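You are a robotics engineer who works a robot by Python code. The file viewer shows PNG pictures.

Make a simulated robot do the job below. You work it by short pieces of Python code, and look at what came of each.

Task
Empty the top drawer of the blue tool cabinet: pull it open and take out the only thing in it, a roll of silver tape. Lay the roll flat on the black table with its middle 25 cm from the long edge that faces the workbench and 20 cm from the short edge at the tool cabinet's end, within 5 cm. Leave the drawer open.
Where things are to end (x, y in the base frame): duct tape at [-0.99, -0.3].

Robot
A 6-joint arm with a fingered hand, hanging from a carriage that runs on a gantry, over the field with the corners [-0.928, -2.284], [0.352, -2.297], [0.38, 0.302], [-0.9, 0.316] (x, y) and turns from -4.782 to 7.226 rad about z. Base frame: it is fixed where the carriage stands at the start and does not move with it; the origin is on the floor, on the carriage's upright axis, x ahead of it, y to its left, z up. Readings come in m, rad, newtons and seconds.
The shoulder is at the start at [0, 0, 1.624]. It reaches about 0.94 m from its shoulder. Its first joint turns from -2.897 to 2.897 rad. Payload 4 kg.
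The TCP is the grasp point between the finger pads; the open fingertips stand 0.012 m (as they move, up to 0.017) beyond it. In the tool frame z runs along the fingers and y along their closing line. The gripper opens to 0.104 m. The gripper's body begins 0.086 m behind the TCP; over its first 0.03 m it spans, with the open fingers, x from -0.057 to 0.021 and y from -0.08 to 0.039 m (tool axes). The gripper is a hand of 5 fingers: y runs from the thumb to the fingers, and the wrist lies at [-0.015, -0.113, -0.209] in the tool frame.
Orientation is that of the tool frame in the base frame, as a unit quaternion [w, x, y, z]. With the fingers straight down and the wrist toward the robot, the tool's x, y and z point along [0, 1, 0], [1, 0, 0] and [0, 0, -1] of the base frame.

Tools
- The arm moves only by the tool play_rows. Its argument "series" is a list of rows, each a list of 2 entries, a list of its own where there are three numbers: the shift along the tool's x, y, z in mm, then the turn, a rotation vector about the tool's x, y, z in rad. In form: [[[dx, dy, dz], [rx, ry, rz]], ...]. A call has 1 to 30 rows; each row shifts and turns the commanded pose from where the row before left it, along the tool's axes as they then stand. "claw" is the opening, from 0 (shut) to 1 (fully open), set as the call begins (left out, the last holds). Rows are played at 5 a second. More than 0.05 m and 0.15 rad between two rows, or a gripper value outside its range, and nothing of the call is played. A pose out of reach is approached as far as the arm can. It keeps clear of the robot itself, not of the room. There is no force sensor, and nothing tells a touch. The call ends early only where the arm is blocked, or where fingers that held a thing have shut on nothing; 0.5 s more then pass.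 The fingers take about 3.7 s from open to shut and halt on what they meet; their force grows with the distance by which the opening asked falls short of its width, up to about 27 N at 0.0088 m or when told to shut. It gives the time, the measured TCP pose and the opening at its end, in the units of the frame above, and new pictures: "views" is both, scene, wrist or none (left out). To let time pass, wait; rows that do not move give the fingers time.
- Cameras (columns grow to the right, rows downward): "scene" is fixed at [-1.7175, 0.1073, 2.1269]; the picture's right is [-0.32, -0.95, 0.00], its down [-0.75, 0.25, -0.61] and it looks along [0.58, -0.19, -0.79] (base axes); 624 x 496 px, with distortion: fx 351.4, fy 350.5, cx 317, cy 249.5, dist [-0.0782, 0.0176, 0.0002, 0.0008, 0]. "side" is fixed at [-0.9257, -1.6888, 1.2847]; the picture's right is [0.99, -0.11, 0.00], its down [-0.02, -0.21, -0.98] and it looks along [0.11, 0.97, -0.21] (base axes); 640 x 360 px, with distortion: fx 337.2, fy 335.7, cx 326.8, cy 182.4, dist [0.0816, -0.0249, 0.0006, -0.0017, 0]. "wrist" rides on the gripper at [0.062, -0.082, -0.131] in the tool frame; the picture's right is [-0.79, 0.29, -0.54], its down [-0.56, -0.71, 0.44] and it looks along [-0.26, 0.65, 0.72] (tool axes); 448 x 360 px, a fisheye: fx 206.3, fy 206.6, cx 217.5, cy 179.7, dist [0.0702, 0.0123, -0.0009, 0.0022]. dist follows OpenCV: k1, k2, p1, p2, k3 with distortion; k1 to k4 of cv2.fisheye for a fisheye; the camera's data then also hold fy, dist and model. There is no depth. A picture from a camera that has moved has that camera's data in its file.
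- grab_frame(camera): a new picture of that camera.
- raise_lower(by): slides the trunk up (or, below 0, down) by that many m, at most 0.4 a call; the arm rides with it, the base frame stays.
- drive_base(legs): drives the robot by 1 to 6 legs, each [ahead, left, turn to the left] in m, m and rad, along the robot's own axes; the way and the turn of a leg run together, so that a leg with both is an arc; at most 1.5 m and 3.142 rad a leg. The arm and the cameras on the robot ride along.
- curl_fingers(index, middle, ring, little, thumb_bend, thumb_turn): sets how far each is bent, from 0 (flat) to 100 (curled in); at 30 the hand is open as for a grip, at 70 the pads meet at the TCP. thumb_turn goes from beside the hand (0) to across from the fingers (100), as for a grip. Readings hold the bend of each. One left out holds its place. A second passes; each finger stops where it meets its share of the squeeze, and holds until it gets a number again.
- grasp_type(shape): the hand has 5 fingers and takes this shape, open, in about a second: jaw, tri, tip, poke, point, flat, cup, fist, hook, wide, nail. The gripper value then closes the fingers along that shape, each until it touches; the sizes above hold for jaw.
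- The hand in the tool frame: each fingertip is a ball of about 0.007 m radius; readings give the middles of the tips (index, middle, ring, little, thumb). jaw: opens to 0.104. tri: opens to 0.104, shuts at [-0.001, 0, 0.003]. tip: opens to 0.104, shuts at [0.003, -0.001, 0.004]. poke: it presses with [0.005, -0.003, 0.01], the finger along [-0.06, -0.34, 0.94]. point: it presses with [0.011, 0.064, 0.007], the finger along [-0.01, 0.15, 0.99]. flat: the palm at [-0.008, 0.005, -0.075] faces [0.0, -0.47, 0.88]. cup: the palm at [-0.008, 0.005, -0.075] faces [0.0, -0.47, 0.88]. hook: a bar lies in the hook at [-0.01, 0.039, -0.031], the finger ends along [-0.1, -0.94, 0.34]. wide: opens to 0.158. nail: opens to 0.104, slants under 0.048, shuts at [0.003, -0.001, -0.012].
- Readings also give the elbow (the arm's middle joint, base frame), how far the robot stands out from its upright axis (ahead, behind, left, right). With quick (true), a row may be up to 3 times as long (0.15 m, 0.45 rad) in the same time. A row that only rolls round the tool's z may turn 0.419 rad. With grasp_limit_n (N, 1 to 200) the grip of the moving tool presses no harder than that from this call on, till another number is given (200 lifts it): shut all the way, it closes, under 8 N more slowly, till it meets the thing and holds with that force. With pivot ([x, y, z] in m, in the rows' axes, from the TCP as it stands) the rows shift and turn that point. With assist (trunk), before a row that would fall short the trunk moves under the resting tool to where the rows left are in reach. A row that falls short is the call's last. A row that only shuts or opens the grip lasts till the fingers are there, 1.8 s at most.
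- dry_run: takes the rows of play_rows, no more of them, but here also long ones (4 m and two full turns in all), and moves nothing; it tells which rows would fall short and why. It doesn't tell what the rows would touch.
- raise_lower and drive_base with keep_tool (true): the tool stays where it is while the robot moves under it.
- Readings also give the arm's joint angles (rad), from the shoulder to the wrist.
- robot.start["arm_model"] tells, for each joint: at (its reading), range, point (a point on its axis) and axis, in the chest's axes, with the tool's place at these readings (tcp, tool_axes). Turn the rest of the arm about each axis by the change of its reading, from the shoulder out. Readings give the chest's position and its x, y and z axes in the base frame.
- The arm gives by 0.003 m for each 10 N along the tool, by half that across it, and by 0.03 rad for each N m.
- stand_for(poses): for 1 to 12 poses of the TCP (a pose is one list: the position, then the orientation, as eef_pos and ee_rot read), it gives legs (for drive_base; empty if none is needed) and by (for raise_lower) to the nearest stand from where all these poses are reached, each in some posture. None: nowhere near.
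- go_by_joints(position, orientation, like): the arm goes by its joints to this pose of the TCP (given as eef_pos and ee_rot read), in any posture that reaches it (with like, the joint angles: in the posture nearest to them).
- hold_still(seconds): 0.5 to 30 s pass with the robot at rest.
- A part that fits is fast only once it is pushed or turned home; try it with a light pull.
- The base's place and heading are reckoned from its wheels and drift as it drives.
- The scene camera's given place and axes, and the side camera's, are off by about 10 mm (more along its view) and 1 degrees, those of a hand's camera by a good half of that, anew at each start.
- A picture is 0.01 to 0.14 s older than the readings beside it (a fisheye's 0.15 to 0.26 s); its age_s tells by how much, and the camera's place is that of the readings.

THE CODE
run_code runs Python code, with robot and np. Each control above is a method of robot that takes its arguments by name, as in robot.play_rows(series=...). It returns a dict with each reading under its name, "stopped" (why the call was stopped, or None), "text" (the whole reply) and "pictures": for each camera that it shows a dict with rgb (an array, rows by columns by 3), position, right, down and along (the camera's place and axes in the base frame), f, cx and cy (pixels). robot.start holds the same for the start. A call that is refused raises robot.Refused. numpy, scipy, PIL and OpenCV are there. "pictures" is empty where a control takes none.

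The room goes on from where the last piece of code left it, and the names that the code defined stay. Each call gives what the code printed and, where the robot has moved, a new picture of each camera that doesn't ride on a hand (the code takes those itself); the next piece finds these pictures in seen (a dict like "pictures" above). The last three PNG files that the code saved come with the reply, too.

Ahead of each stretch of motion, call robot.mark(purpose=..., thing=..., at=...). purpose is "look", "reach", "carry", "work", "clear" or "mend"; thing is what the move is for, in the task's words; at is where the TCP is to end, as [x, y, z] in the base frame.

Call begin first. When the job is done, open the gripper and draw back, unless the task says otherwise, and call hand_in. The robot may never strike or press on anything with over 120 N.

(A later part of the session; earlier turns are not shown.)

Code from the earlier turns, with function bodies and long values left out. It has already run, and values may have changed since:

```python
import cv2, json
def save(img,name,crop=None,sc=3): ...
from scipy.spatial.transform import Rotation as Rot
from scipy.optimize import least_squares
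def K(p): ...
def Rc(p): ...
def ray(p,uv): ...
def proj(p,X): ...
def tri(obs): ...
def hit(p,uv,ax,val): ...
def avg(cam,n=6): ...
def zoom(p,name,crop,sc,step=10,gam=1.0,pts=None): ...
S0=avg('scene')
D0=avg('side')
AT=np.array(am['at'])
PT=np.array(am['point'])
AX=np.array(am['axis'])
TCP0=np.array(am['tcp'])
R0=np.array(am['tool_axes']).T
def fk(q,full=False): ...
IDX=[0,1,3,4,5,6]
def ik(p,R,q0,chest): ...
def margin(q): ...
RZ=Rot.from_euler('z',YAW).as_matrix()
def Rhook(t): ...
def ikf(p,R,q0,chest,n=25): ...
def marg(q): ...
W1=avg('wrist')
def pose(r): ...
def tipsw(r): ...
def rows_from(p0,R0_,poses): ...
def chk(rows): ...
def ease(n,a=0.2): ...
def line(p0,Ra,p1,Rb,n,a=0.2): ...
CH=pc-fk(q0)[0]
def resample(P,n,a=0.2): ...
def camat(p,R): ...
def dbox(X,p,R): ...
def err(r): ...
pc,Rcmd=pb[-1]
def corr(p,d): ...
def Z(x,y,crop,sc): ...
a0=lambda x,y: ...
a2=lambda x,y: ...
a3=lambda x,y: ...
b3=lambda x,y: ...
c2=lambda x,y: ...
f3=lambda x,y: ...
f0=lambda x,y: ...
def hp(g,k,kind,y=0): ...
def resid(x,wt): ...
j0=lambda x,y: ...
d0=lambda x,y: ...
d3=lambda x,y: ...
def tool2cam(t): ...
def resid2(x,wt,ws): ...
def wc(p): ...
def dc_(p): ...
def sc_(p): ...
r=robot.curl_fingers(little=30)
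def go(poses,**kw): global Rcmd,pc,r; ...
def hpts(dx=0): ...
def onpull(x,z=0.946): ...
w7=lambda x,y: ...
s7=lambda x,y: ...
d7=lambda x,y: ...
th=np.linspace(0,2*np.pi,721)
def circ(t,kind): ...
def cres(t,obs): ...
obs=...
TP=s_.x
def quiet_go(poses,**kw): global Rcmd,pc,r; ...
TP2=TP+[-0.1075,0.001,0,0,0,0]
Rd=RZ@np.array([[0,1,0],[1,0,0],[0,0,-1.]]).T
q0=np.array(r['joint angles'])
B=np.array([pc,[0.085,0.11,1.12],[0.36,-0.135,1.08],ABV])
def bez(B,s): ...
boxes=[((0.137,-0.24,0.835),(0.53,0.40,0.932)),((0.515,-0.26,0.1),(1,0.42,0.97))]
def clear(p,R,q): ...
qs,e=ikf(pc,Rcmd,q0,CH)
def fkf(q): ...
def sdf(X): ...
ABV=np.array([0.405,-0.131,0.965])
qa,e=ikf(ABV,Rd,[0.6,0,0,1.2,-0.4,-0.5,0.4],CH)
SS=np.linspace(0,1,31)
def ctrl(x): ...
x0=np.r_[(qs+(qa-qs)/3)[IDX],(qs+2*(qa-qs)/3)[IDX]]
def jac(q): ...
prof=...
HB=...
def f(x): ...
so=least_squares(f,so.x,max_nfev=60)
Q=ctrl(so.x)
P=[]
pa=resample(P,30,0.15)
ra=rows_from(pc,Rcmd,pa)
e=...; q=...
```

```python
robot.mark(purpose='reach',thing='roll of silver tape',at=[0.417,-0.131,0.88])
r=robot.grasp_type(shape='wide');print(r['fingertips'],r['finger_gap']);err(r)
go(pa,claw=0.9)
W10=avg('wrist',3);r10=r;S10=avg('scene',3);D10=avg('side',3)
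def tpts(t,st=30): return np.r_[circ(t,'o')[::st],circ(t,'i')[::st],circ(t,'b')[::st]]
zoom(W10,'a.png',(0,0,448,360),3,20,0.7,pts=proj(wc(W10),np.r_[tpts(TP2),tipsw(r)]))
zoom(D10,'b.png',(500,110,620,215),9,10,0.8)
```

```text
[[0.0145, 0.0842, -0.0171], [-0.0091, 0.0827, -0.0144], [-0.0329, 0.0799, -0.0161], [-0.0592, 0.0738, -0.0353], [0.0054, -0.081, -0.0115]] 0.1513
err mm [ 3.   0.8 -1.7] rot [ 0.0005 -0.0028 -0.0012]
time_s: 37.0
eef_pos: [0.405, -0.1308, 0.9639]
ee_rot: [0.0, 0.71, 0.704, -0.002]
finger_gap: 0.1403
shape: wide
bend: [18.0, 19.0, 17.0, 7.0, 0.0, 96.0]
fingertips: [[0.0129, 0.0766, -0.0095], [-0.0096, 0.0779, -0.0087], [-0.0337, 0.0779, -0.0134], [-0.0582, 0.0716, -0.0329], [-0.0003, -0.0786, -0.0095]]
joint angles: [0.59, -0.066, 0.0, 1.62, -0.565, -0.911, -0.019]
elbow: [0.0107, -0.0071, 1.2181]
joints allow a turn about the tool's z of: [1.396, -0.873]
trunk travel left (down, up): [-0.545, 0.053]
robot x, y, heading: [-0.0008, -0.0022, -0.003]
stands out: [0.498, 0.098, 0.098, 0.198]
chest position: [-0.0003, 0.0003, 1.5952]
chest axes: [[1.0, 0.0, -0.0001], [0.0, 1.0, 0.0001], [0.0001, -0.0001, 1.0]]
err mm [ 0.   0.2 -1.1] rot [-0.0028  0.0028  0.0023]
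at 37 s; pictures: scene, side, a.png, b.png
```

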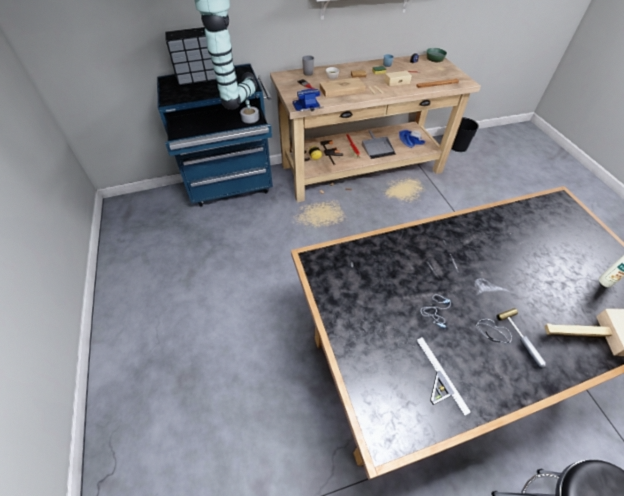

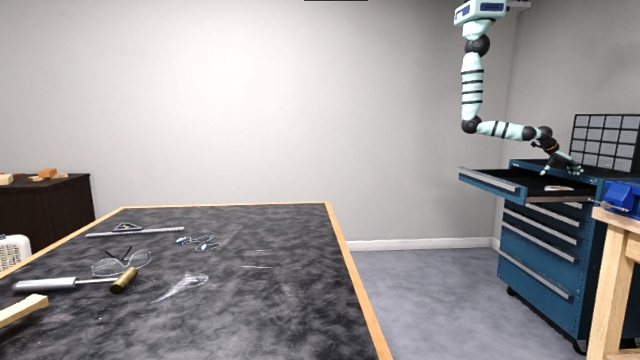

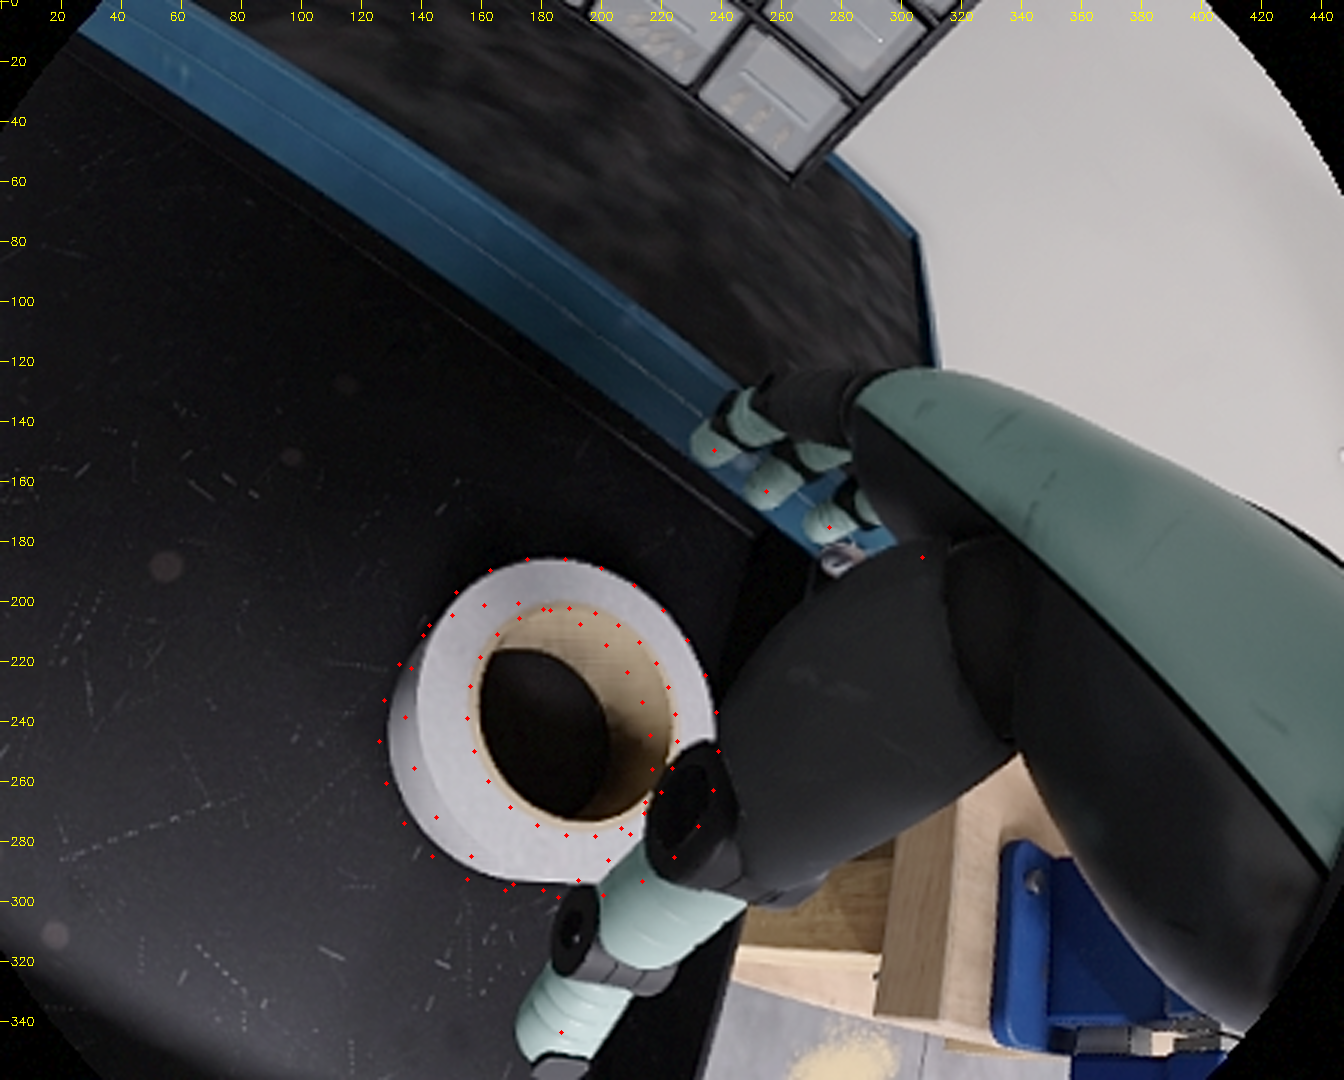

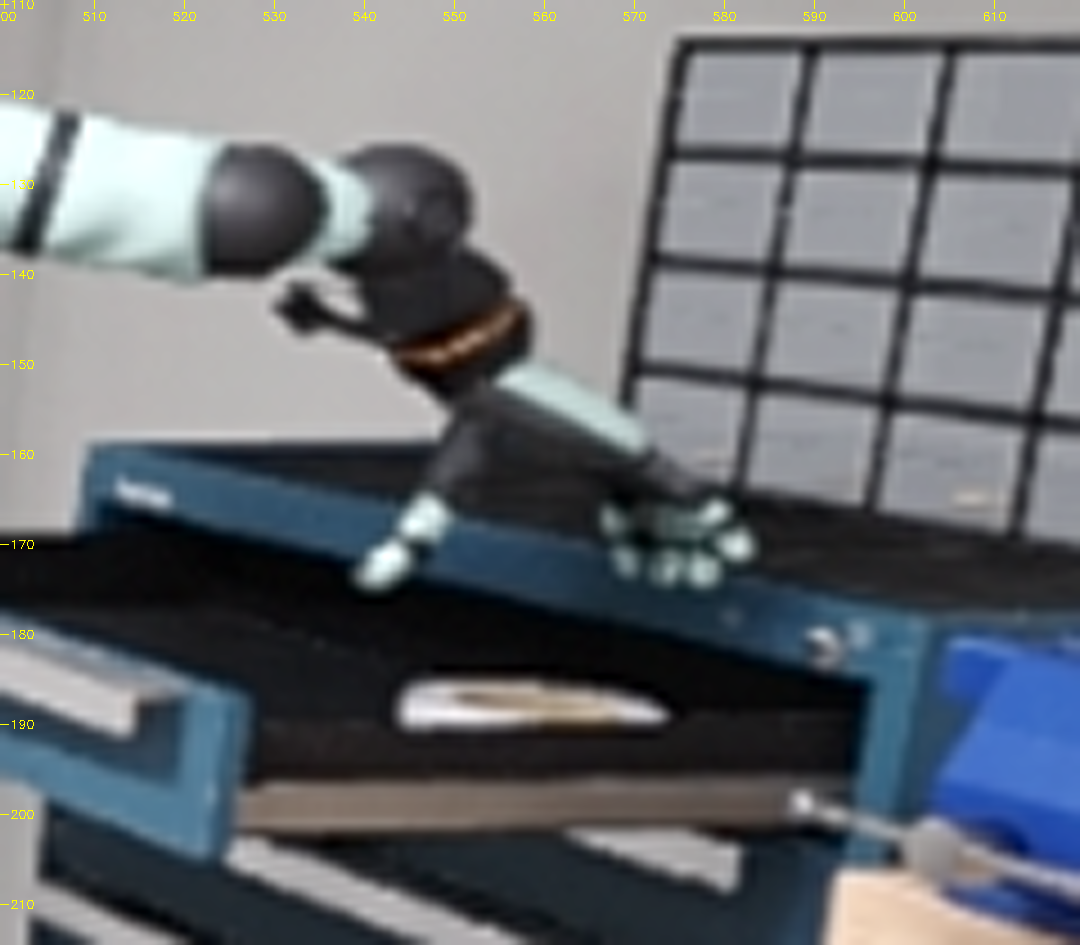

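```python
from scipy.ndimage import map_coordinates
def edgepts(c,t,kind,angs,w=5):
    gimg=c['rgb'].astype(float).mean(2);pp=proj(c,circ(t,kind));cen=pp.mean(0);out=[]
    for a in angs:
        i=int(a*2)%720;tg=pp[i+1]-pp[i];n=np.array([tg[1],-tg[0]]);n/=np.linalg.norm(n);n*=np.sign(n@(pp[i]-cen))
        s=np.arange(-w,w+.01,0.25);v=map_coordinates(gimg,[pp[i,1]+s*n[1],pp[i,0]+s*n[0]],order=3);g=np.gradient(v)
        j=np.argmin(g)
        if g[j]<-4: out.append(tuple(pp[i]+s[j]*n))
    return out
c10=wc(W10)
o10=[(c10,'o',edgepts(c10,TP2,'o',range(-80,60,10))),(c10,'b',edgepts(c10,TP2,'b',range(90,200,10))),(c10,'o',[f3(418,700),f3(428,770)])]
sh=np.array([0.1075,-0.001,0,0,0,0])
dd=lambda x,y:Z(x,y,(500,110),9)
o10+=[(dc_(D10),'o',[dd(398,695),dd(668,713),dd(510,679)])]
s_=least_squares(lambda t:np.r_[cres(t,o10),0.5*cres(t+sh,obs)],TP2,x_scale=0.01,diff_step=1e-3);TP3=s_.x;print(TP3,s_.fun.round(1))
print('wall top',hit(c10,f3(738,950),2,0.906),hit(c10,f3(705,1070),2,0.906))
```

```text
[ 0.4194 -0.1378  0.8992  0.0574  0.0403  0.0488] [-0.1 -0.6 -0.1 -0.  -0.1 -0.2  0.2  0.2 -0.3  0.3 -0.  -0.1  0.2 -0.
  0.  -0.2 -0.1 -0.1  0.1 -0.  -0.2 -0.1  0.1 -0.2  0.2  0.9  0.7  0.2
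  0.4  0.3  0.2  0.2  0.2 -0.2  0.7  0.7  0.4 -0.  -0.2 -0.2 -0.3 -0.3
  0.   1.   0.6  0.2  0.4  0.3  0.2 -0.3 -0.3  0.2  0.6  0.   0.4  0.2
  0.5  0.5  0.   0.3]
wall top [ 0.3637 -0.2216  0.906 ] [ 0.3215 -0.221   0.906 ]
at 37 s; pictures: none, as the robot has not moved
```

```python
GR=np.array([0.415,-0.133,0.880])
robot.mark(purpose='reach',thing='roll of silver tape',at=GR.tolist())
B=np.array([pc,[0.413,-0.133,0.945],[0.415,-0.133,0.92],GR])
quiet_go([(bez(B,s),Rd) for s in ease(9,0.35)])
assert not r['stopped'] and abs(r['eef_pos'][2]-GR[2])<0.004
W11=avg('wrist',2);r11=r;print(r['fingertips'])
go([(GR,Rd)],claw=0)
W12=avg('wrist',3);r12=r;D12=avg('side',3)
zoom(W11,'a.png',(100,80,400,360),3,20,0.7,pts=proj(wc(W11),np.r_[tpts(TP3),tipsw(r11)]))
zoom(W12,'b.png',(100,80,400,360),3,20,0.7,pts=proj(wc(W12),np.r_[tpts(TP3),tipsw(r)]))
zoom(D12,'c.png',(500,110,620,215),9,10,0.8)
```

```text
39.2 None [0.4167, -0.1327, 0.8794] [18.0, 19.0, 17.0, 7.0, 0.0, 96.0] [0.539, 0.016, 0.0, 1.253, -0.393, -0.653, -0.194]
err mm [ 1.7  0.3 -0.6] rot [-0.0028  0.0028  0.0051]
[[0.0129, 0.0766, -0.0095], [-0.0096, 0.0779, -0.0087], [-0.0337, 0.0779, -0.0134], [-0.0582, 0.0716, -0.0329], [-0.0003, -0.0786, -0.0095]]
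time_s: 41.1
eef_pos: [0.4184, -0.133, 0.8789]
ee_rot: [0.001, 0.709, 0.705, -0.001]
finger_gap: 0.1122
shape: wide
bend: [32.0, 29.0, 31.0, 31.0, 15.0, 98.0]
fingertips: [[0.011, 0.0588, 0.0017], [-0.0096, 0.0604, 0.0017], [-0.032, 0.0583, -0.0005], [-0.0552, 0.0541, -0.0175], [-0.0013, -0.068, -0.001]]
joint angles: [0.538, 0.014, 0.0, 1.257, -0.393, -0.656, -0.192]
elbow: [0.0385, -0.0218, 1.2187]
joints allow a turn about the tool's z of: [1.92, -1.047]
trunk travel left (down, up): [-0.545, 0.053]
robot x, y, heading: [-0.0008, -0.0022, -0.003]
stands out: [0.495, 0.097, 0.097, 0.195]
chest position: [-0.0, 0.0002, 1.5952]
chest axes: [[1.0, 0.0, 0.0002], [0.0, 1.0, 0.0001], [-0.0002, -0.0001, 1.0]]
err mm [ 3.4  0.  -1.1] rot [-0.0028  0.      0.0051]
at 41 s; pictures: scene, side, a.png, b.png, c.png
```

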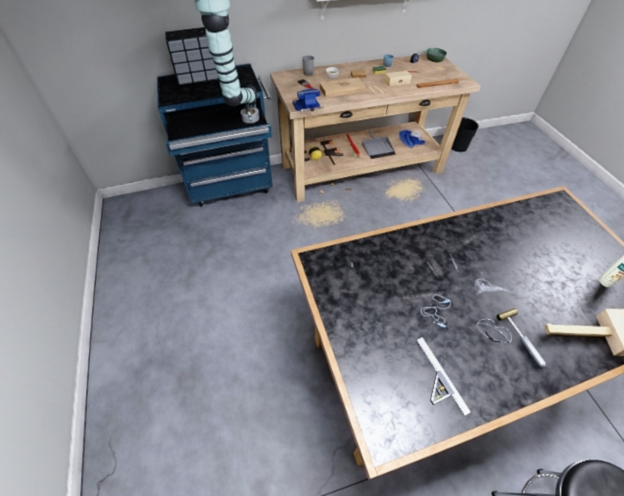

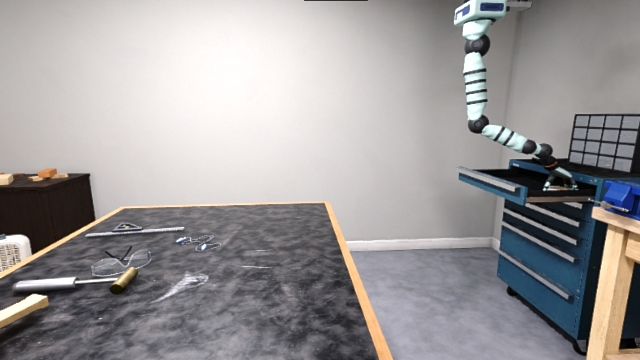

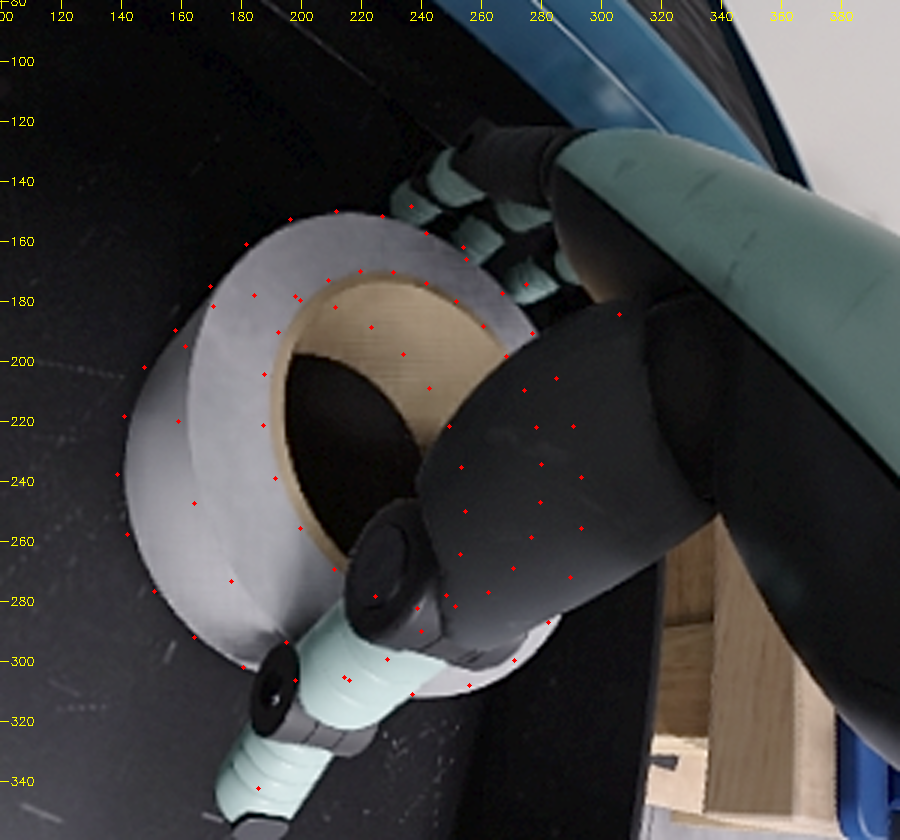

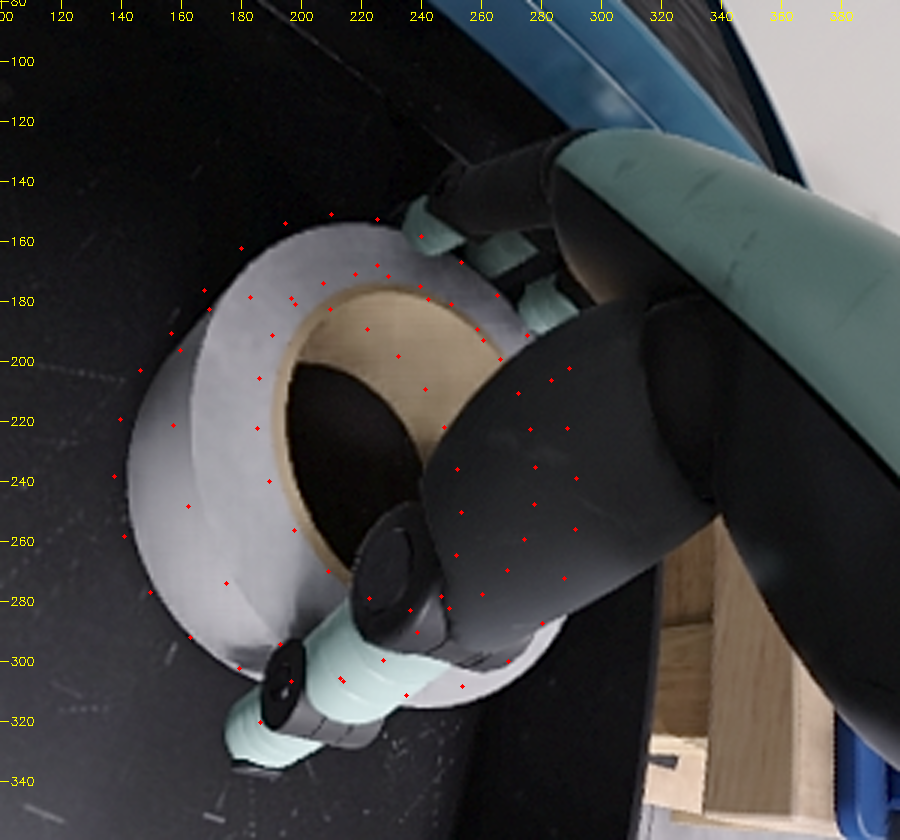

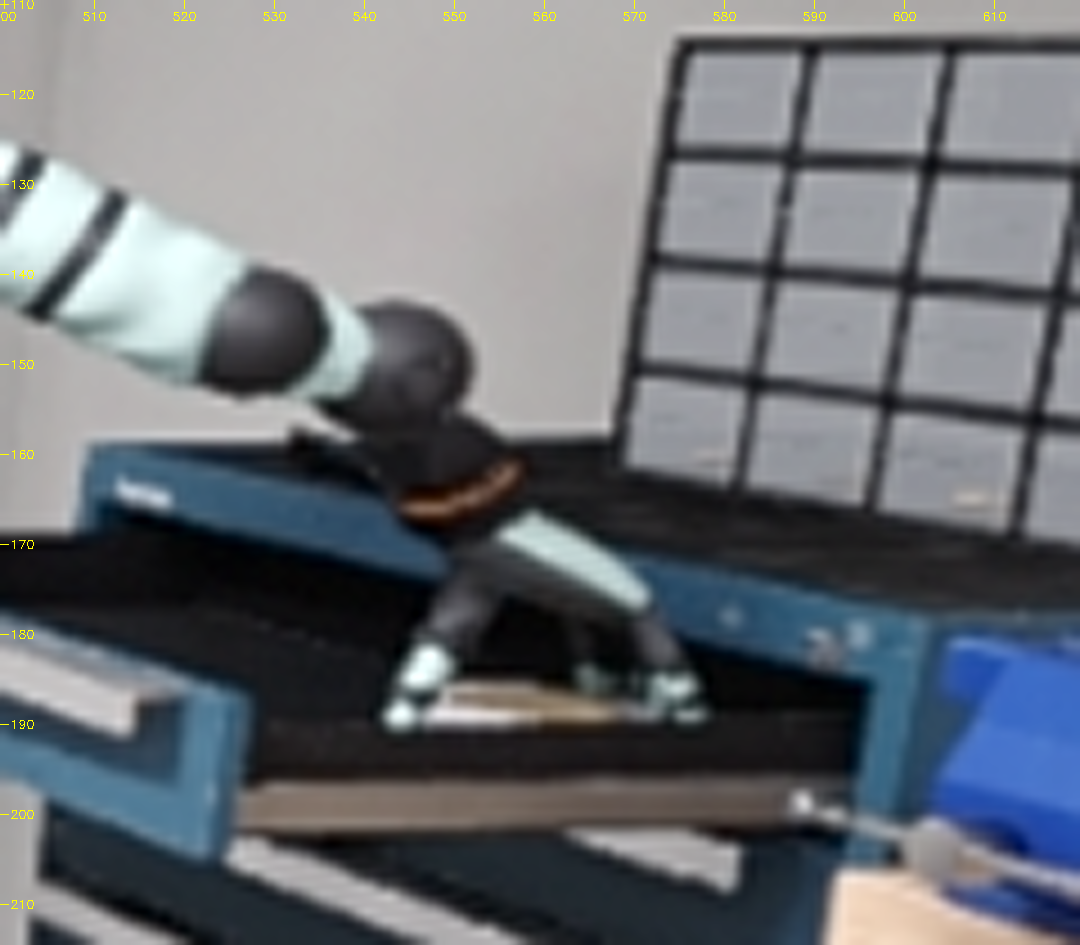

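```python
robot.mark(purpose='carry',thing='roll of silver tape',at=[-0.99,-0.30,0.88])
UP=np.array([0.385,-0.128,1.005])
B=np.array([pc,[0.415,-0.133,0.94],[0.413,-0.133,0.985],UP])
go([(bez(B,s),Rd) for s in ease(11,0.35)])
W13=avg('wrist',3);r13=r;D13=avg('side',3)
zoom(W13,'a.png',(100,80,400,360),3,20,0.7)
zoom(D13,'b.png',(500,110,620,215),9,10,0.8)
def quat(R): return np.roll(Rot.from_matrix(R).as_quat(),1).round(5).tolist()
for a in (-100,-140,180):
    print(robot.stand_for(poses=[[-0.99,-0.3,0.88]+quat(Rot.from_euler('z',a,degrees=True).as_matrix()@Rd)])['text'])
```

```text
time_s: 43.9
eef_pos: [0.3851, -0.1275, 1.005]
ee_rot: [0.0, 0.709, 0.705, -0.001]
finger_gap: 0.1075
shape: wide
bend: [32.0, 30.0, 31.0, 39.0, 30.0, 97.0]
fingertips: [[0.0108, 0.058, 0.0022], [-0.0097, 0.0602, 0.0032], [-0.0315, 0.0576, 0.0011], [-0.0524, 0.0464, -0.0138], [0.0014, -0.0643, 0.0001]]
joint angles: [0.656, -0.108, 0.0, 1.794, -0.756, -1.014, 0.129]
elbow: [-0.0025, 0.0018, 1.218]
joints allow a turn about the tool's z of: [0.175, -0.524]
trunk travel left (down, up): [-0.545, 0.053]
robot x, y, heading: [-0.0008, -0.0022, -0.003]
stands out: [0.462, 0.099, 0.099, 0.194]
chest position: [-0.0003, 0.0002, 1.5952]
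chest axes: [[1.0, 0.0, -0.0001], [0.0, 1.0, 0.0], [0.0001, 0.0, 1.0]]
err mm [0.1 0.5 0. ] rot [-0.0014  0.0014  0.0051]
legs: [[-0.6, 0.075, 0.0]]
by: -0.2
legs: [[-0.45, 0.0, 0.0]]
by: -0.3
legs: [[-0.375, -0.15, 0.0]]
by: -0.3
at 44 s; pictures: scene, side, a.png, b.png
```

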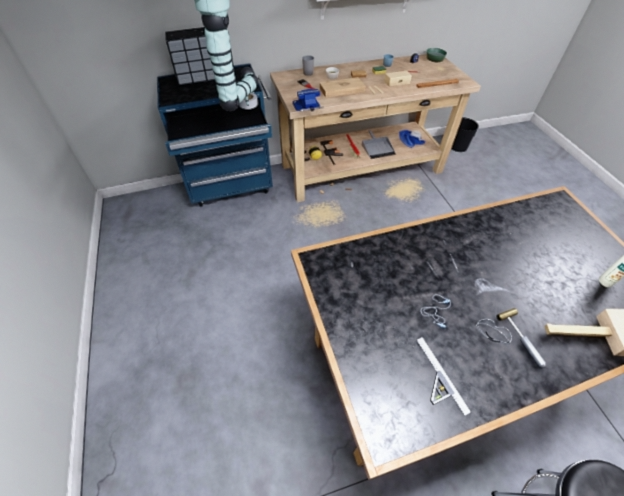

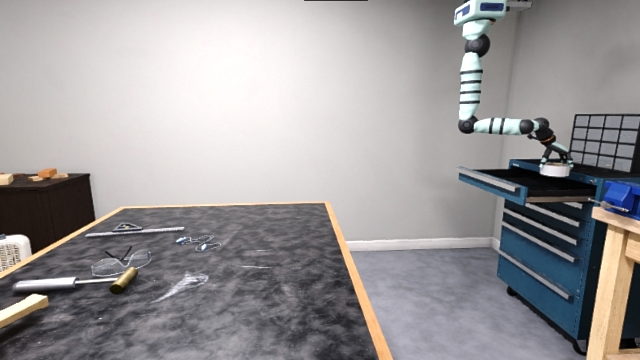

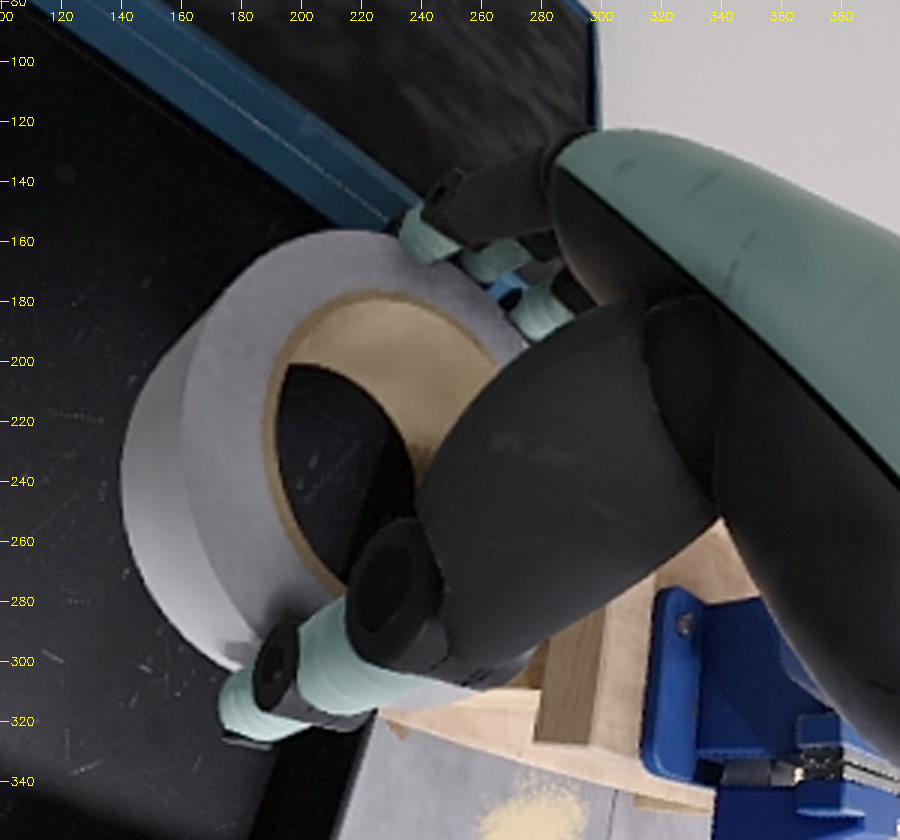

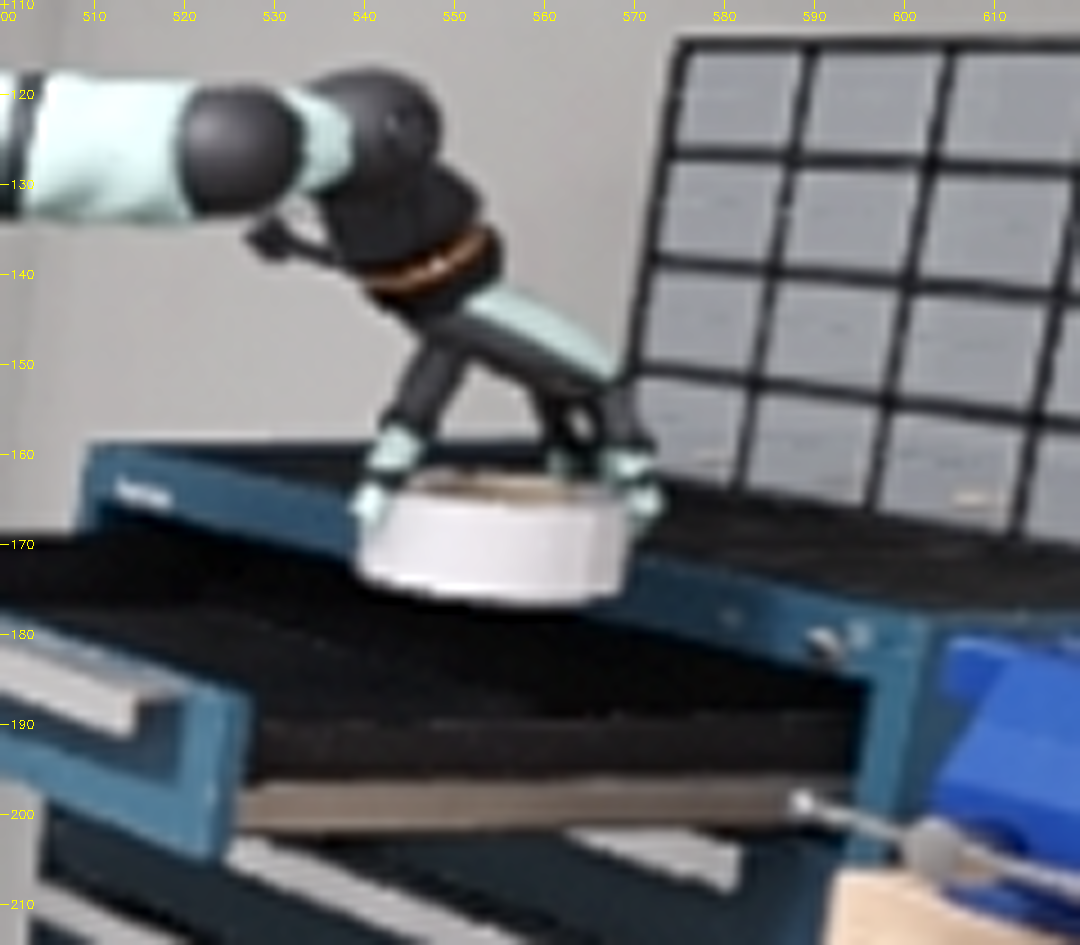

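```python
RO,RI,HH=0.0572,0.038,0.048
def cyl(u,kind):
    R=Rot.from_rotvec([u[3],u[4],0]).as_matrix();rr=RI if kind in('i','ib') else RO;z=-HH/2 if kind in('b','ib') else HH/2
    return np.c_[rr*np.cos(th),rr*np.sin(th),np.full(len(th),z)]@R.T+u[:3]
def cres2(u,obs):
    e=[]
    for c,kind,uvs in obs:
        pp=proj(c,cyl(u,kind))
        for uv in uvs:
            i=min(np.argmin(np.linalg.norm(pp-uv,axis=1)),len(pp)-2);tg=pp[i+1]-pp[i];tg/=np.linalg.norm(tg);dv=np.array(uv)-pp[i]
            e.append(tg[0]*dv[1]-tg[1]*dv[0])
    return np.array(e)
w13=lambda x,y:Z(x,y,(100,80),3);c=wc(W13)
o13=[(c,'o',[w13(340,229),w13(270,251),w13(225,292),w13(183,420),w13(203,540),w13(500,315)]),(c,'b',[w13(121,485),w13(140,385),w13(150,590),w13(215,660)]),
(c,'ib',[w13(300,364),w13(365,393),w13(410,465)]),(c,'i',[w13(276,430),w13(310,540),w13(380,301)]),
(dc_(D13),'b',[dd(500,603),dd(400,590),dd(590,601)])]
s_=least_squares(cres2,[0.38,-0.133,0.995,0.001,0.001],args=(o13,),x_scale=[.01,.01,.01,.1,.1]);U=s_.x;print(U,s_.fun.round(1))
p,R=pose(r13);print('in tool',R.T@(U[:3]-p))
Ru=Rot.from_rotvec([U[3],U[4],0]).as_matrix();print('tips in roll frame',(tipsw(r13)-U[:3])@Ru)
off=U[:2]-np.array([-0.0008,-0.0022])
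def R2(a): return np.array([[np.cos(a),-np.sin(a)],[np.sin(a),np.cos(a)]])
TG=np.array([-0.99,-0.301])
for deg in (-90,-100,-115):
    a=np.radians(deg);b=TG-R2(a)@off;u=R2(-a/2+0.003)@(b-[-0.0008,-0.0022])/np.sinc(a/2/np.pi);print(deg,b,u)
    print([ (R2(a*s/2)@u*s*np.sinc(a*s/2/np.pi)+R2(a*s)@off).round(2).tolist() for s in np.linspace(0,1,11)])
print('vise corner',tri([(wc(W1),(220,225)),(dc_(D0),(605,181))]))
```

```text
[ 0.3867 -0.1343  0.9957  0.0335 -0.0072] [ 0.7  0.1  0.2  0.4  0.6 -0.  -0.5  0.7 -0.1  0.3 -0.5 -0.1  0.6 -0.6
 -0.7 -0.7  1.1  1.2  0.8]
in tool [-0.0068  0.0017  0.0093]
tips in roll frame [[ 0.0565  0.0175  0.006 ]
 [ 0.0586 -0.003   0.0057]
 [ 0.0558 -0.0247  0.0086]
 [ 0.0447 -0.045   0.0243]
 [-0.0659  0.0089  0.0094]]
-90 [-0.8579  0.0865] [-0.741  -0.6057]
[[0.39, -0.13], [0.28, -0.25], [0.16, -0.34], [0.03, -0.42], [-0.12, -0.47], [-0.27, -0.5], [-0.42, -0.51], [-0.57, -0.49], [-0.72, -0.45], [-0.86, -0.39], [-0.99, -0.3]]
-100 [-0.7926  0.0577] [-0.6301 -0.649 ]
[[0.39, -0.13], [0.29, -0.26], [0.17, -0.36], [0.04, -0.45], [-0.11, -0.5], [-0.26, -0.54], [-0.42, -0.54], [-0.58, -0.52], [-0.73, -0.47], [-0.87, -0.4], [-0.99, -0.3]]
-115 [-0.7065 -0.0056] [-0.4456 -0.7117]
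[[0.39, -0.13], [0.3, -0.27], [0.19, -0.39], [0.06, -0.49], [-0.09, -0.56], [-0.25, -0.59], [-0.42, -0.6], [-0.58, -0.57], [-0.73, -0.51], [-0.87, -0.42], [-0.99, -0.3]]
vise corner (array([ 0.284 , -0.4754,  0.9897]), [array([ 21.1, -10.4]), array([-8.2,  3.6])])
at 44 s; pictures: none, as the robot has not moved
```

```python
robot.mark(purpose='carry',thing='roll of silver tape',at=[-0.985,-0.30,0.883])
r=robot.drive_base(legs=[[-0.741,-0.606,-1.571]]);print(r['text'])
r14=r;W14=avg('wrist',3);D14=avg('side',3);S14=avg('scene',3)
zoom(W14,'a.png',(0,0,448,360),3,20,0.8)
zoom(D14,'b.png',(200,90,340,250),7,10,0.8,pts=proj(dc_(D14),tipsw(r)))
zoom(S14,'c.png',(280,200,460,350),6,10,0.8,pts=proj(sc_(S14),tipsw(r)))
```

```text
time_s: 49.4
eef_pos: [-0.9772, -0.2818, 1.0055]
ee_rot: [-0.001, 1.0, -0.008, 0.0]
finger_gap: 0.1006
shape: wide
bend: [31.0, 29.0, 31.0, 39.0, 30.0, 97.0]
fingertips: [[0.0113, 0.0586, 0.002], [-0.0096, 0.0615, 0.0035], [-0.0309, 0.0584, 0.0007], [-0.0524, 0.0464, -0.0138], [0.0003, -0.0646, -0.0001]]
joint angles: [0.654, -0.108, 0.0, 1.792, -0.754, -1.014, 0.129]
elbow: [-0.8424, 0.104, 1.2197]
trunk travel left (down, up): [-0.545, 0.053]
robot x, y, heading: [-0.8417, 0.1036, -1.586]
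stands out: [0.462, 0.099, 0.099, 0.194]
chest position: [-0.845, 0.1009, 1.5941]
chest axes: [[-0.0104, -0.9999, -0.0001], [0.9999, -0.0104, 0.0], [0.0, -0.0001, 1.0]]
cut short: leg 1
at 49 s; pictures: scene, side, a.png, b.png, c.png
```

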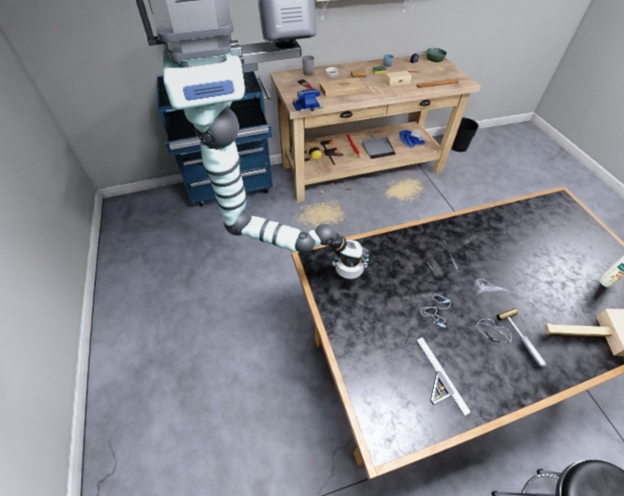

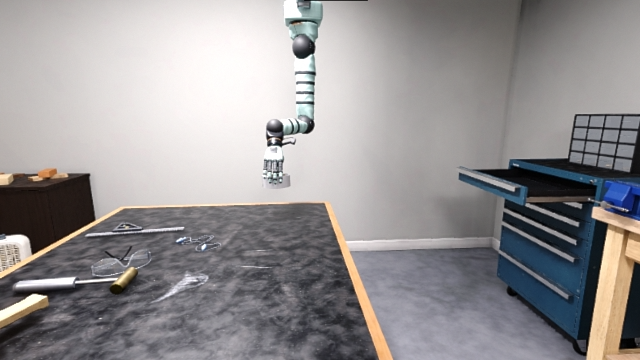

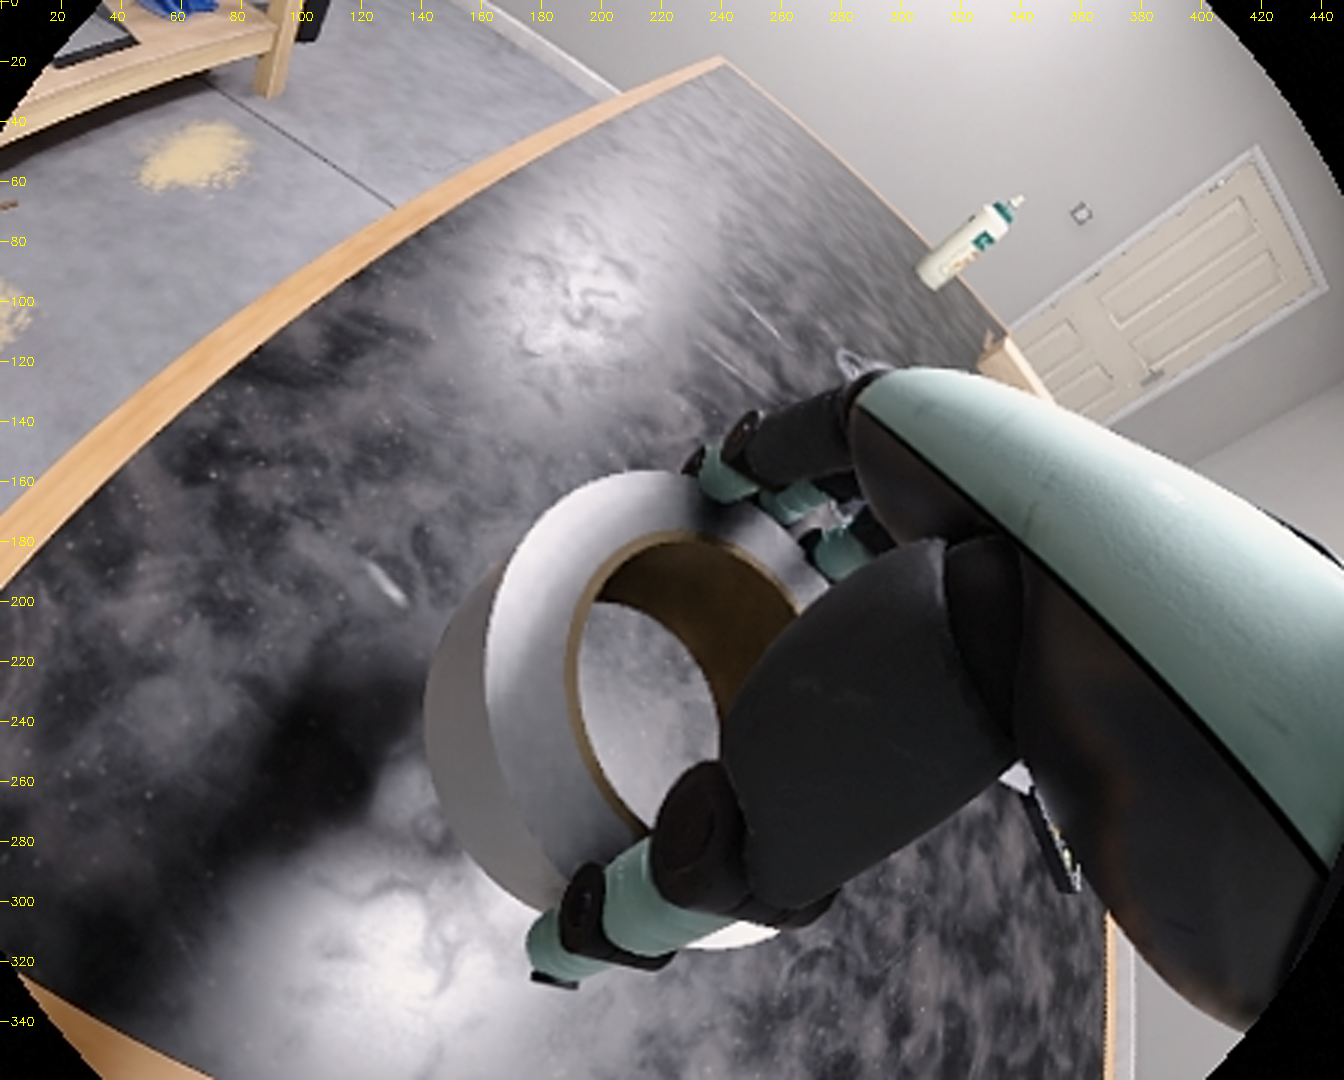

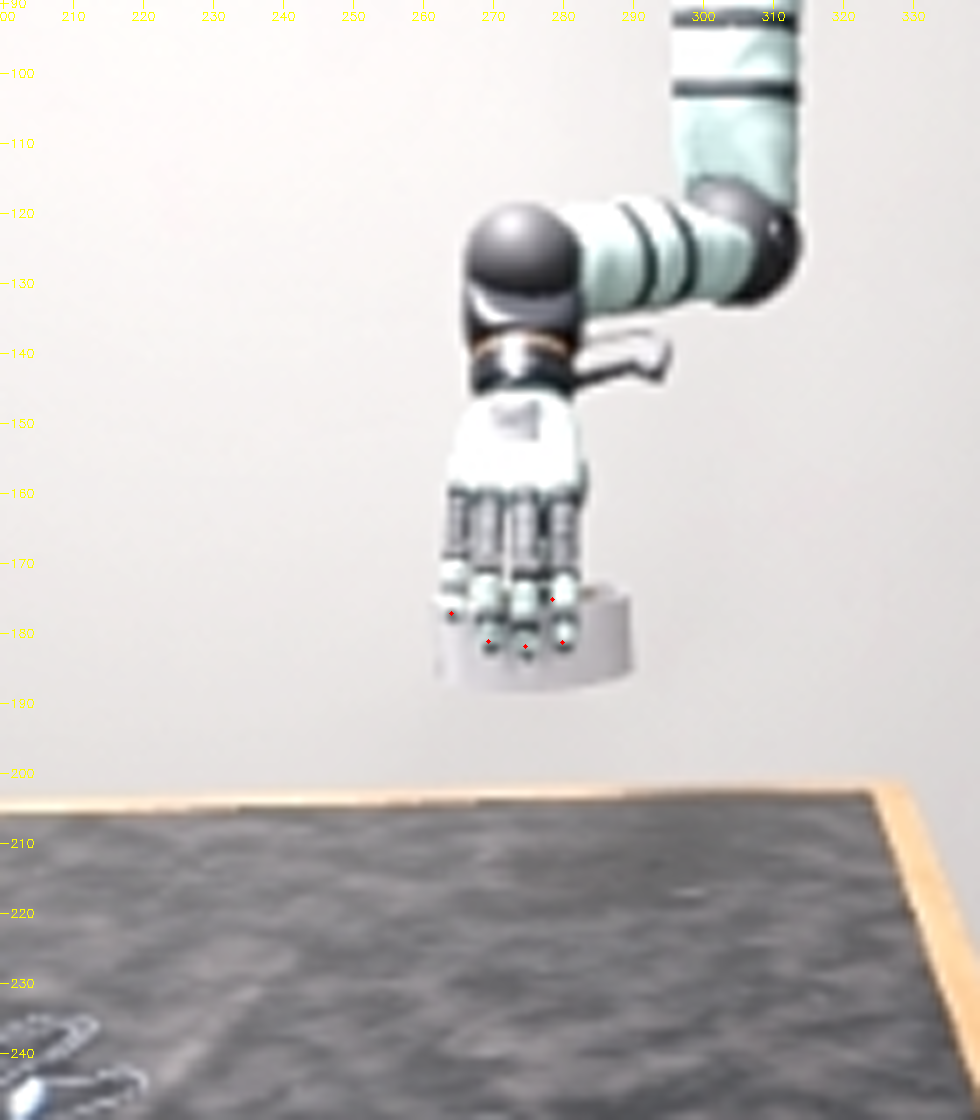

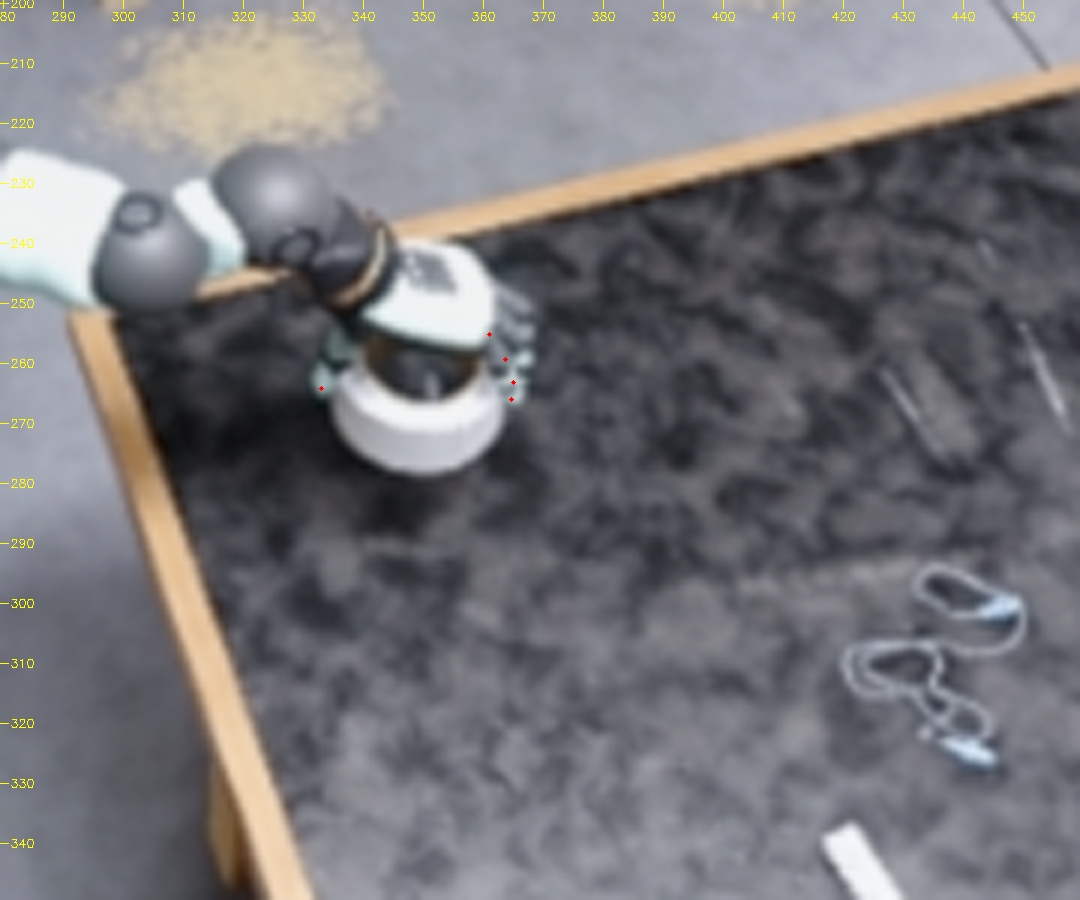

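```python
c=wc(W14)
print('scratch',tri([(c,f3(388,585)),(sc_(S0),(351.4,264)),(dc_(D14),Z(688,892,(200,90),7))]))
print('scratch2',tri([(c,f3(779,338)),(sc_(S14),Z(1068,430,(280,200),6)),(dc_(D0),Z(724,259,(0,180),3))]))
print('far corner',tri([(c,f3(722,56)),(sc_(S0),(564,186))]))
ZT=0.850
for uv in [f3(2,515),f3(200,337),f3(400,205)]: print('long edge',hit(c,uv,2,ZT))
print('inner',hit(c,f3(3,587),2,ZT),hit(c,f3(22,975),2,ZT),hit(c,f3(210,1077),2,ZT))
cA=hit(sc_(S0),(290.7,250),2,ZT);cB=hit(sc_(S0),(369.8,478.5),2,ZT);cC=hit(sc_(S0),(564,186),2,ZT);print(cA,cB,cC)
e1=(cB-cA)/np.linalg.norm(cB-cA);e2=(cC-cA)/np.linalg.norm(cC-cA);print('target',cA+0.25*e1+0.2*e2)
o14=[(c,'o',[f3(640,470),f3(570,493),f3(522,540),f3(485,670),f3(505,785),f3(800,552)]),(c,'b',[f3(424,720),f3(442,630),f3(452,830),f3(520,902),f3(710,949)]),
(c,'ib',[f3(610,602),f3(668,632),f3(712,700)]),(c,'i',[f3(578,675),f3(612,785),f3(680,542)]),
(dc_(D14),'b',[Z(530,694,(200,90),7),Z(610,684,(200,90),7),Z(460,689,(200,90),7)])]
p,R=pose(r14)
s_=least_squares(cres2,np.r_[p+R@[-0.0068,0.0017,0.0093],0.001,0.001],args=(o14,),x_scale=[.01,.01,.01,.1,.1]);U=s_.x;print(U,s_.fun.round(1));print('in tool',R.T@(U[:3]-p))
```

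```text
scratch (array([-0.8989, -0.3401,  0.8493]), [array([-1.6, -2.1]), array([-0.1,  0.5]), array([-0.5, -0.2])])
scratch2 (array([-1.0708, -0.7831,  0.8481]), [array([1. , 0.7]), array([-0.7, -1.2]), array([-0.7,  1.2])])
far corner (array([-0.7593, -1.7033,  0.8507]), [array([-0.1, -0.2]), array([0.1, 0.2])])
long edge [-0.7419 -0.2601  0.85  ]
long edge [-0.7408 -0.3932  0.85  ]
long edge [-0.7437 -0.5829  0.85  ]
inner [-0.7657 -0.2372  0.85  ] [-0.8595 -0.1238  0.85  ] [-0.9356 -0.123   0.85  ]
[-0.7388 -0.1038  0.85  ] [-1.6865 -0.0941  0.85  ] [-0.7574 -1.7054  0.85  ]
target [-0.9911 -0.3012  0.85  ]
[-0.9854 -0.2784  1.0025  0.0417  0.0392] [ 0.8 -0.2 -0.8 -0.6  0.7 -2.4  0.4  3.2 -1.6 -4.2  7.   4.6  1.4 -2.6
  0.4  1.6 -1.1  1.1  0.9  1.6]
in tool [-0.0083 -0.0032  0.003 ]
at 49 s; pictures: none, as the robot has not moved
```

```python
for ob in (o14[:4],o14):
    best=None
    for a,b in ((0.01,-0.035),(0.02,-0.06),(-0.02,-0.02)):
        u0=np.r_[p+R@[-0.0068,0.0017,0.0093],a,b]
        fun=lambda u:cres2(u,ob)
        def J(u):
            h=np.array([.0005,.0005,.0005,.005,.005]);return np.array([(fun(u+np.eye(5)[i]*h[i])-fun(u-np.eye(5)[i]*h[i]))/(2*h[i]) for i in range(5)]).T
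        s_=least_squares(fun,u0,jac=J,x_scale=[.01,.01,.01,.1,.1])
        if best is None or s_.cost<best.cost: best=s_
    U=best.x;print(U,best.fun.round(1),'in tool',R.T@(U[:3]-p))
print(R.T@(W14['position']-p))
```

```text
[-0.9854 -0.2781  1.0031  0.0383  0.0371] [ 0.6 -0.3 -0.7 -0.6  0.5 -2.8  0.3  3.2 -1.8 -4.4  6.7  4.4  1.2 -2.8
  0.6  1.5 -1.1] in tool [-0.0082 -0.0035  0.0024]
[-0.9854 -0.2784  1.0025  0.0417  0.0393] [ 0.8 -0.3 -0.8 -0.6  0.7 -2.4  0.4  3.2 -1.6 -4.2  7.   4.6  1.4 -2.6
  0.4  1.6 -1.1  1.1  0.9  1.6] in tool [-0.0083 -0.0032  0.003 ]
[ 0.0621 -0.0823 -0.1295]
at 49 s; pictures: none, as the robot has not moved
```

```python
o14[0][2].append(o14[1][2].pop())
ob=o14
s_=least_squares(fun,np.r_[p+R@[-0.0068,0.0017,0.0093],0.01,-0.035],jac=J,x_scale=[.01,.01,.01,.1,.1])
U=s_.x;print(U,s_.fun.round(1),'in tool',R.T@(U[:3]-p))
Rl=Rot.from_rotvec([-U[3],-U[4],0]).as_matrix()
RP=Rl@R
PL=np.array([-0.991,-0.301,0.850+HH/2-0.001])+Rl@(p-U[:3]);print(PL)
pc,Rcmd=p,R
B=np.array([pc,pc+(PL-pc)*[0.8,0.8,0.3],PL+[0,0,0.04],PL])
ss=[0.04,0.13,0.26,0.40,0.54,0.67,0.78,0.86,0.92,0.96,0.985,1.0]
rv=Rot.from_matrix(R.T@RP).as_rotvec()
pa=[(bez(B,s),R@Rot.from_rotvec(rv*min(1,s/0.8)).as_matrix()) for s in ss]
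print(robot.dry_run(series=rows_from(pc,Rcmd,pa))['text'])
```

```text
[-0.9849 -0.2819  0.9966 -0.0196 -0.0273] [ 0.4  0.3  0.4  0.1  0.4 -0.7  0.4 -0.6  0.3 -0.2 -0.1  0.4 -0.2  0.2
 -0.5 -0.5 -0.8  0.2  0.4 -0. ] in tool [-0.0077  0.0002  0.0089]
[-0.9831 -0.3011  0.8817]
every row is in reach
fingertips at the last pose, as now bent (base frame): [[-0.973, -0.361, 0.878], [-0.994, -0.362, 0.876], [-1.015, -0.359, 0.88], [-1.036, -0.347, 0.896], [-0.982, -0.237, 0.883]]
at 49 s; pictures: scene, side
```

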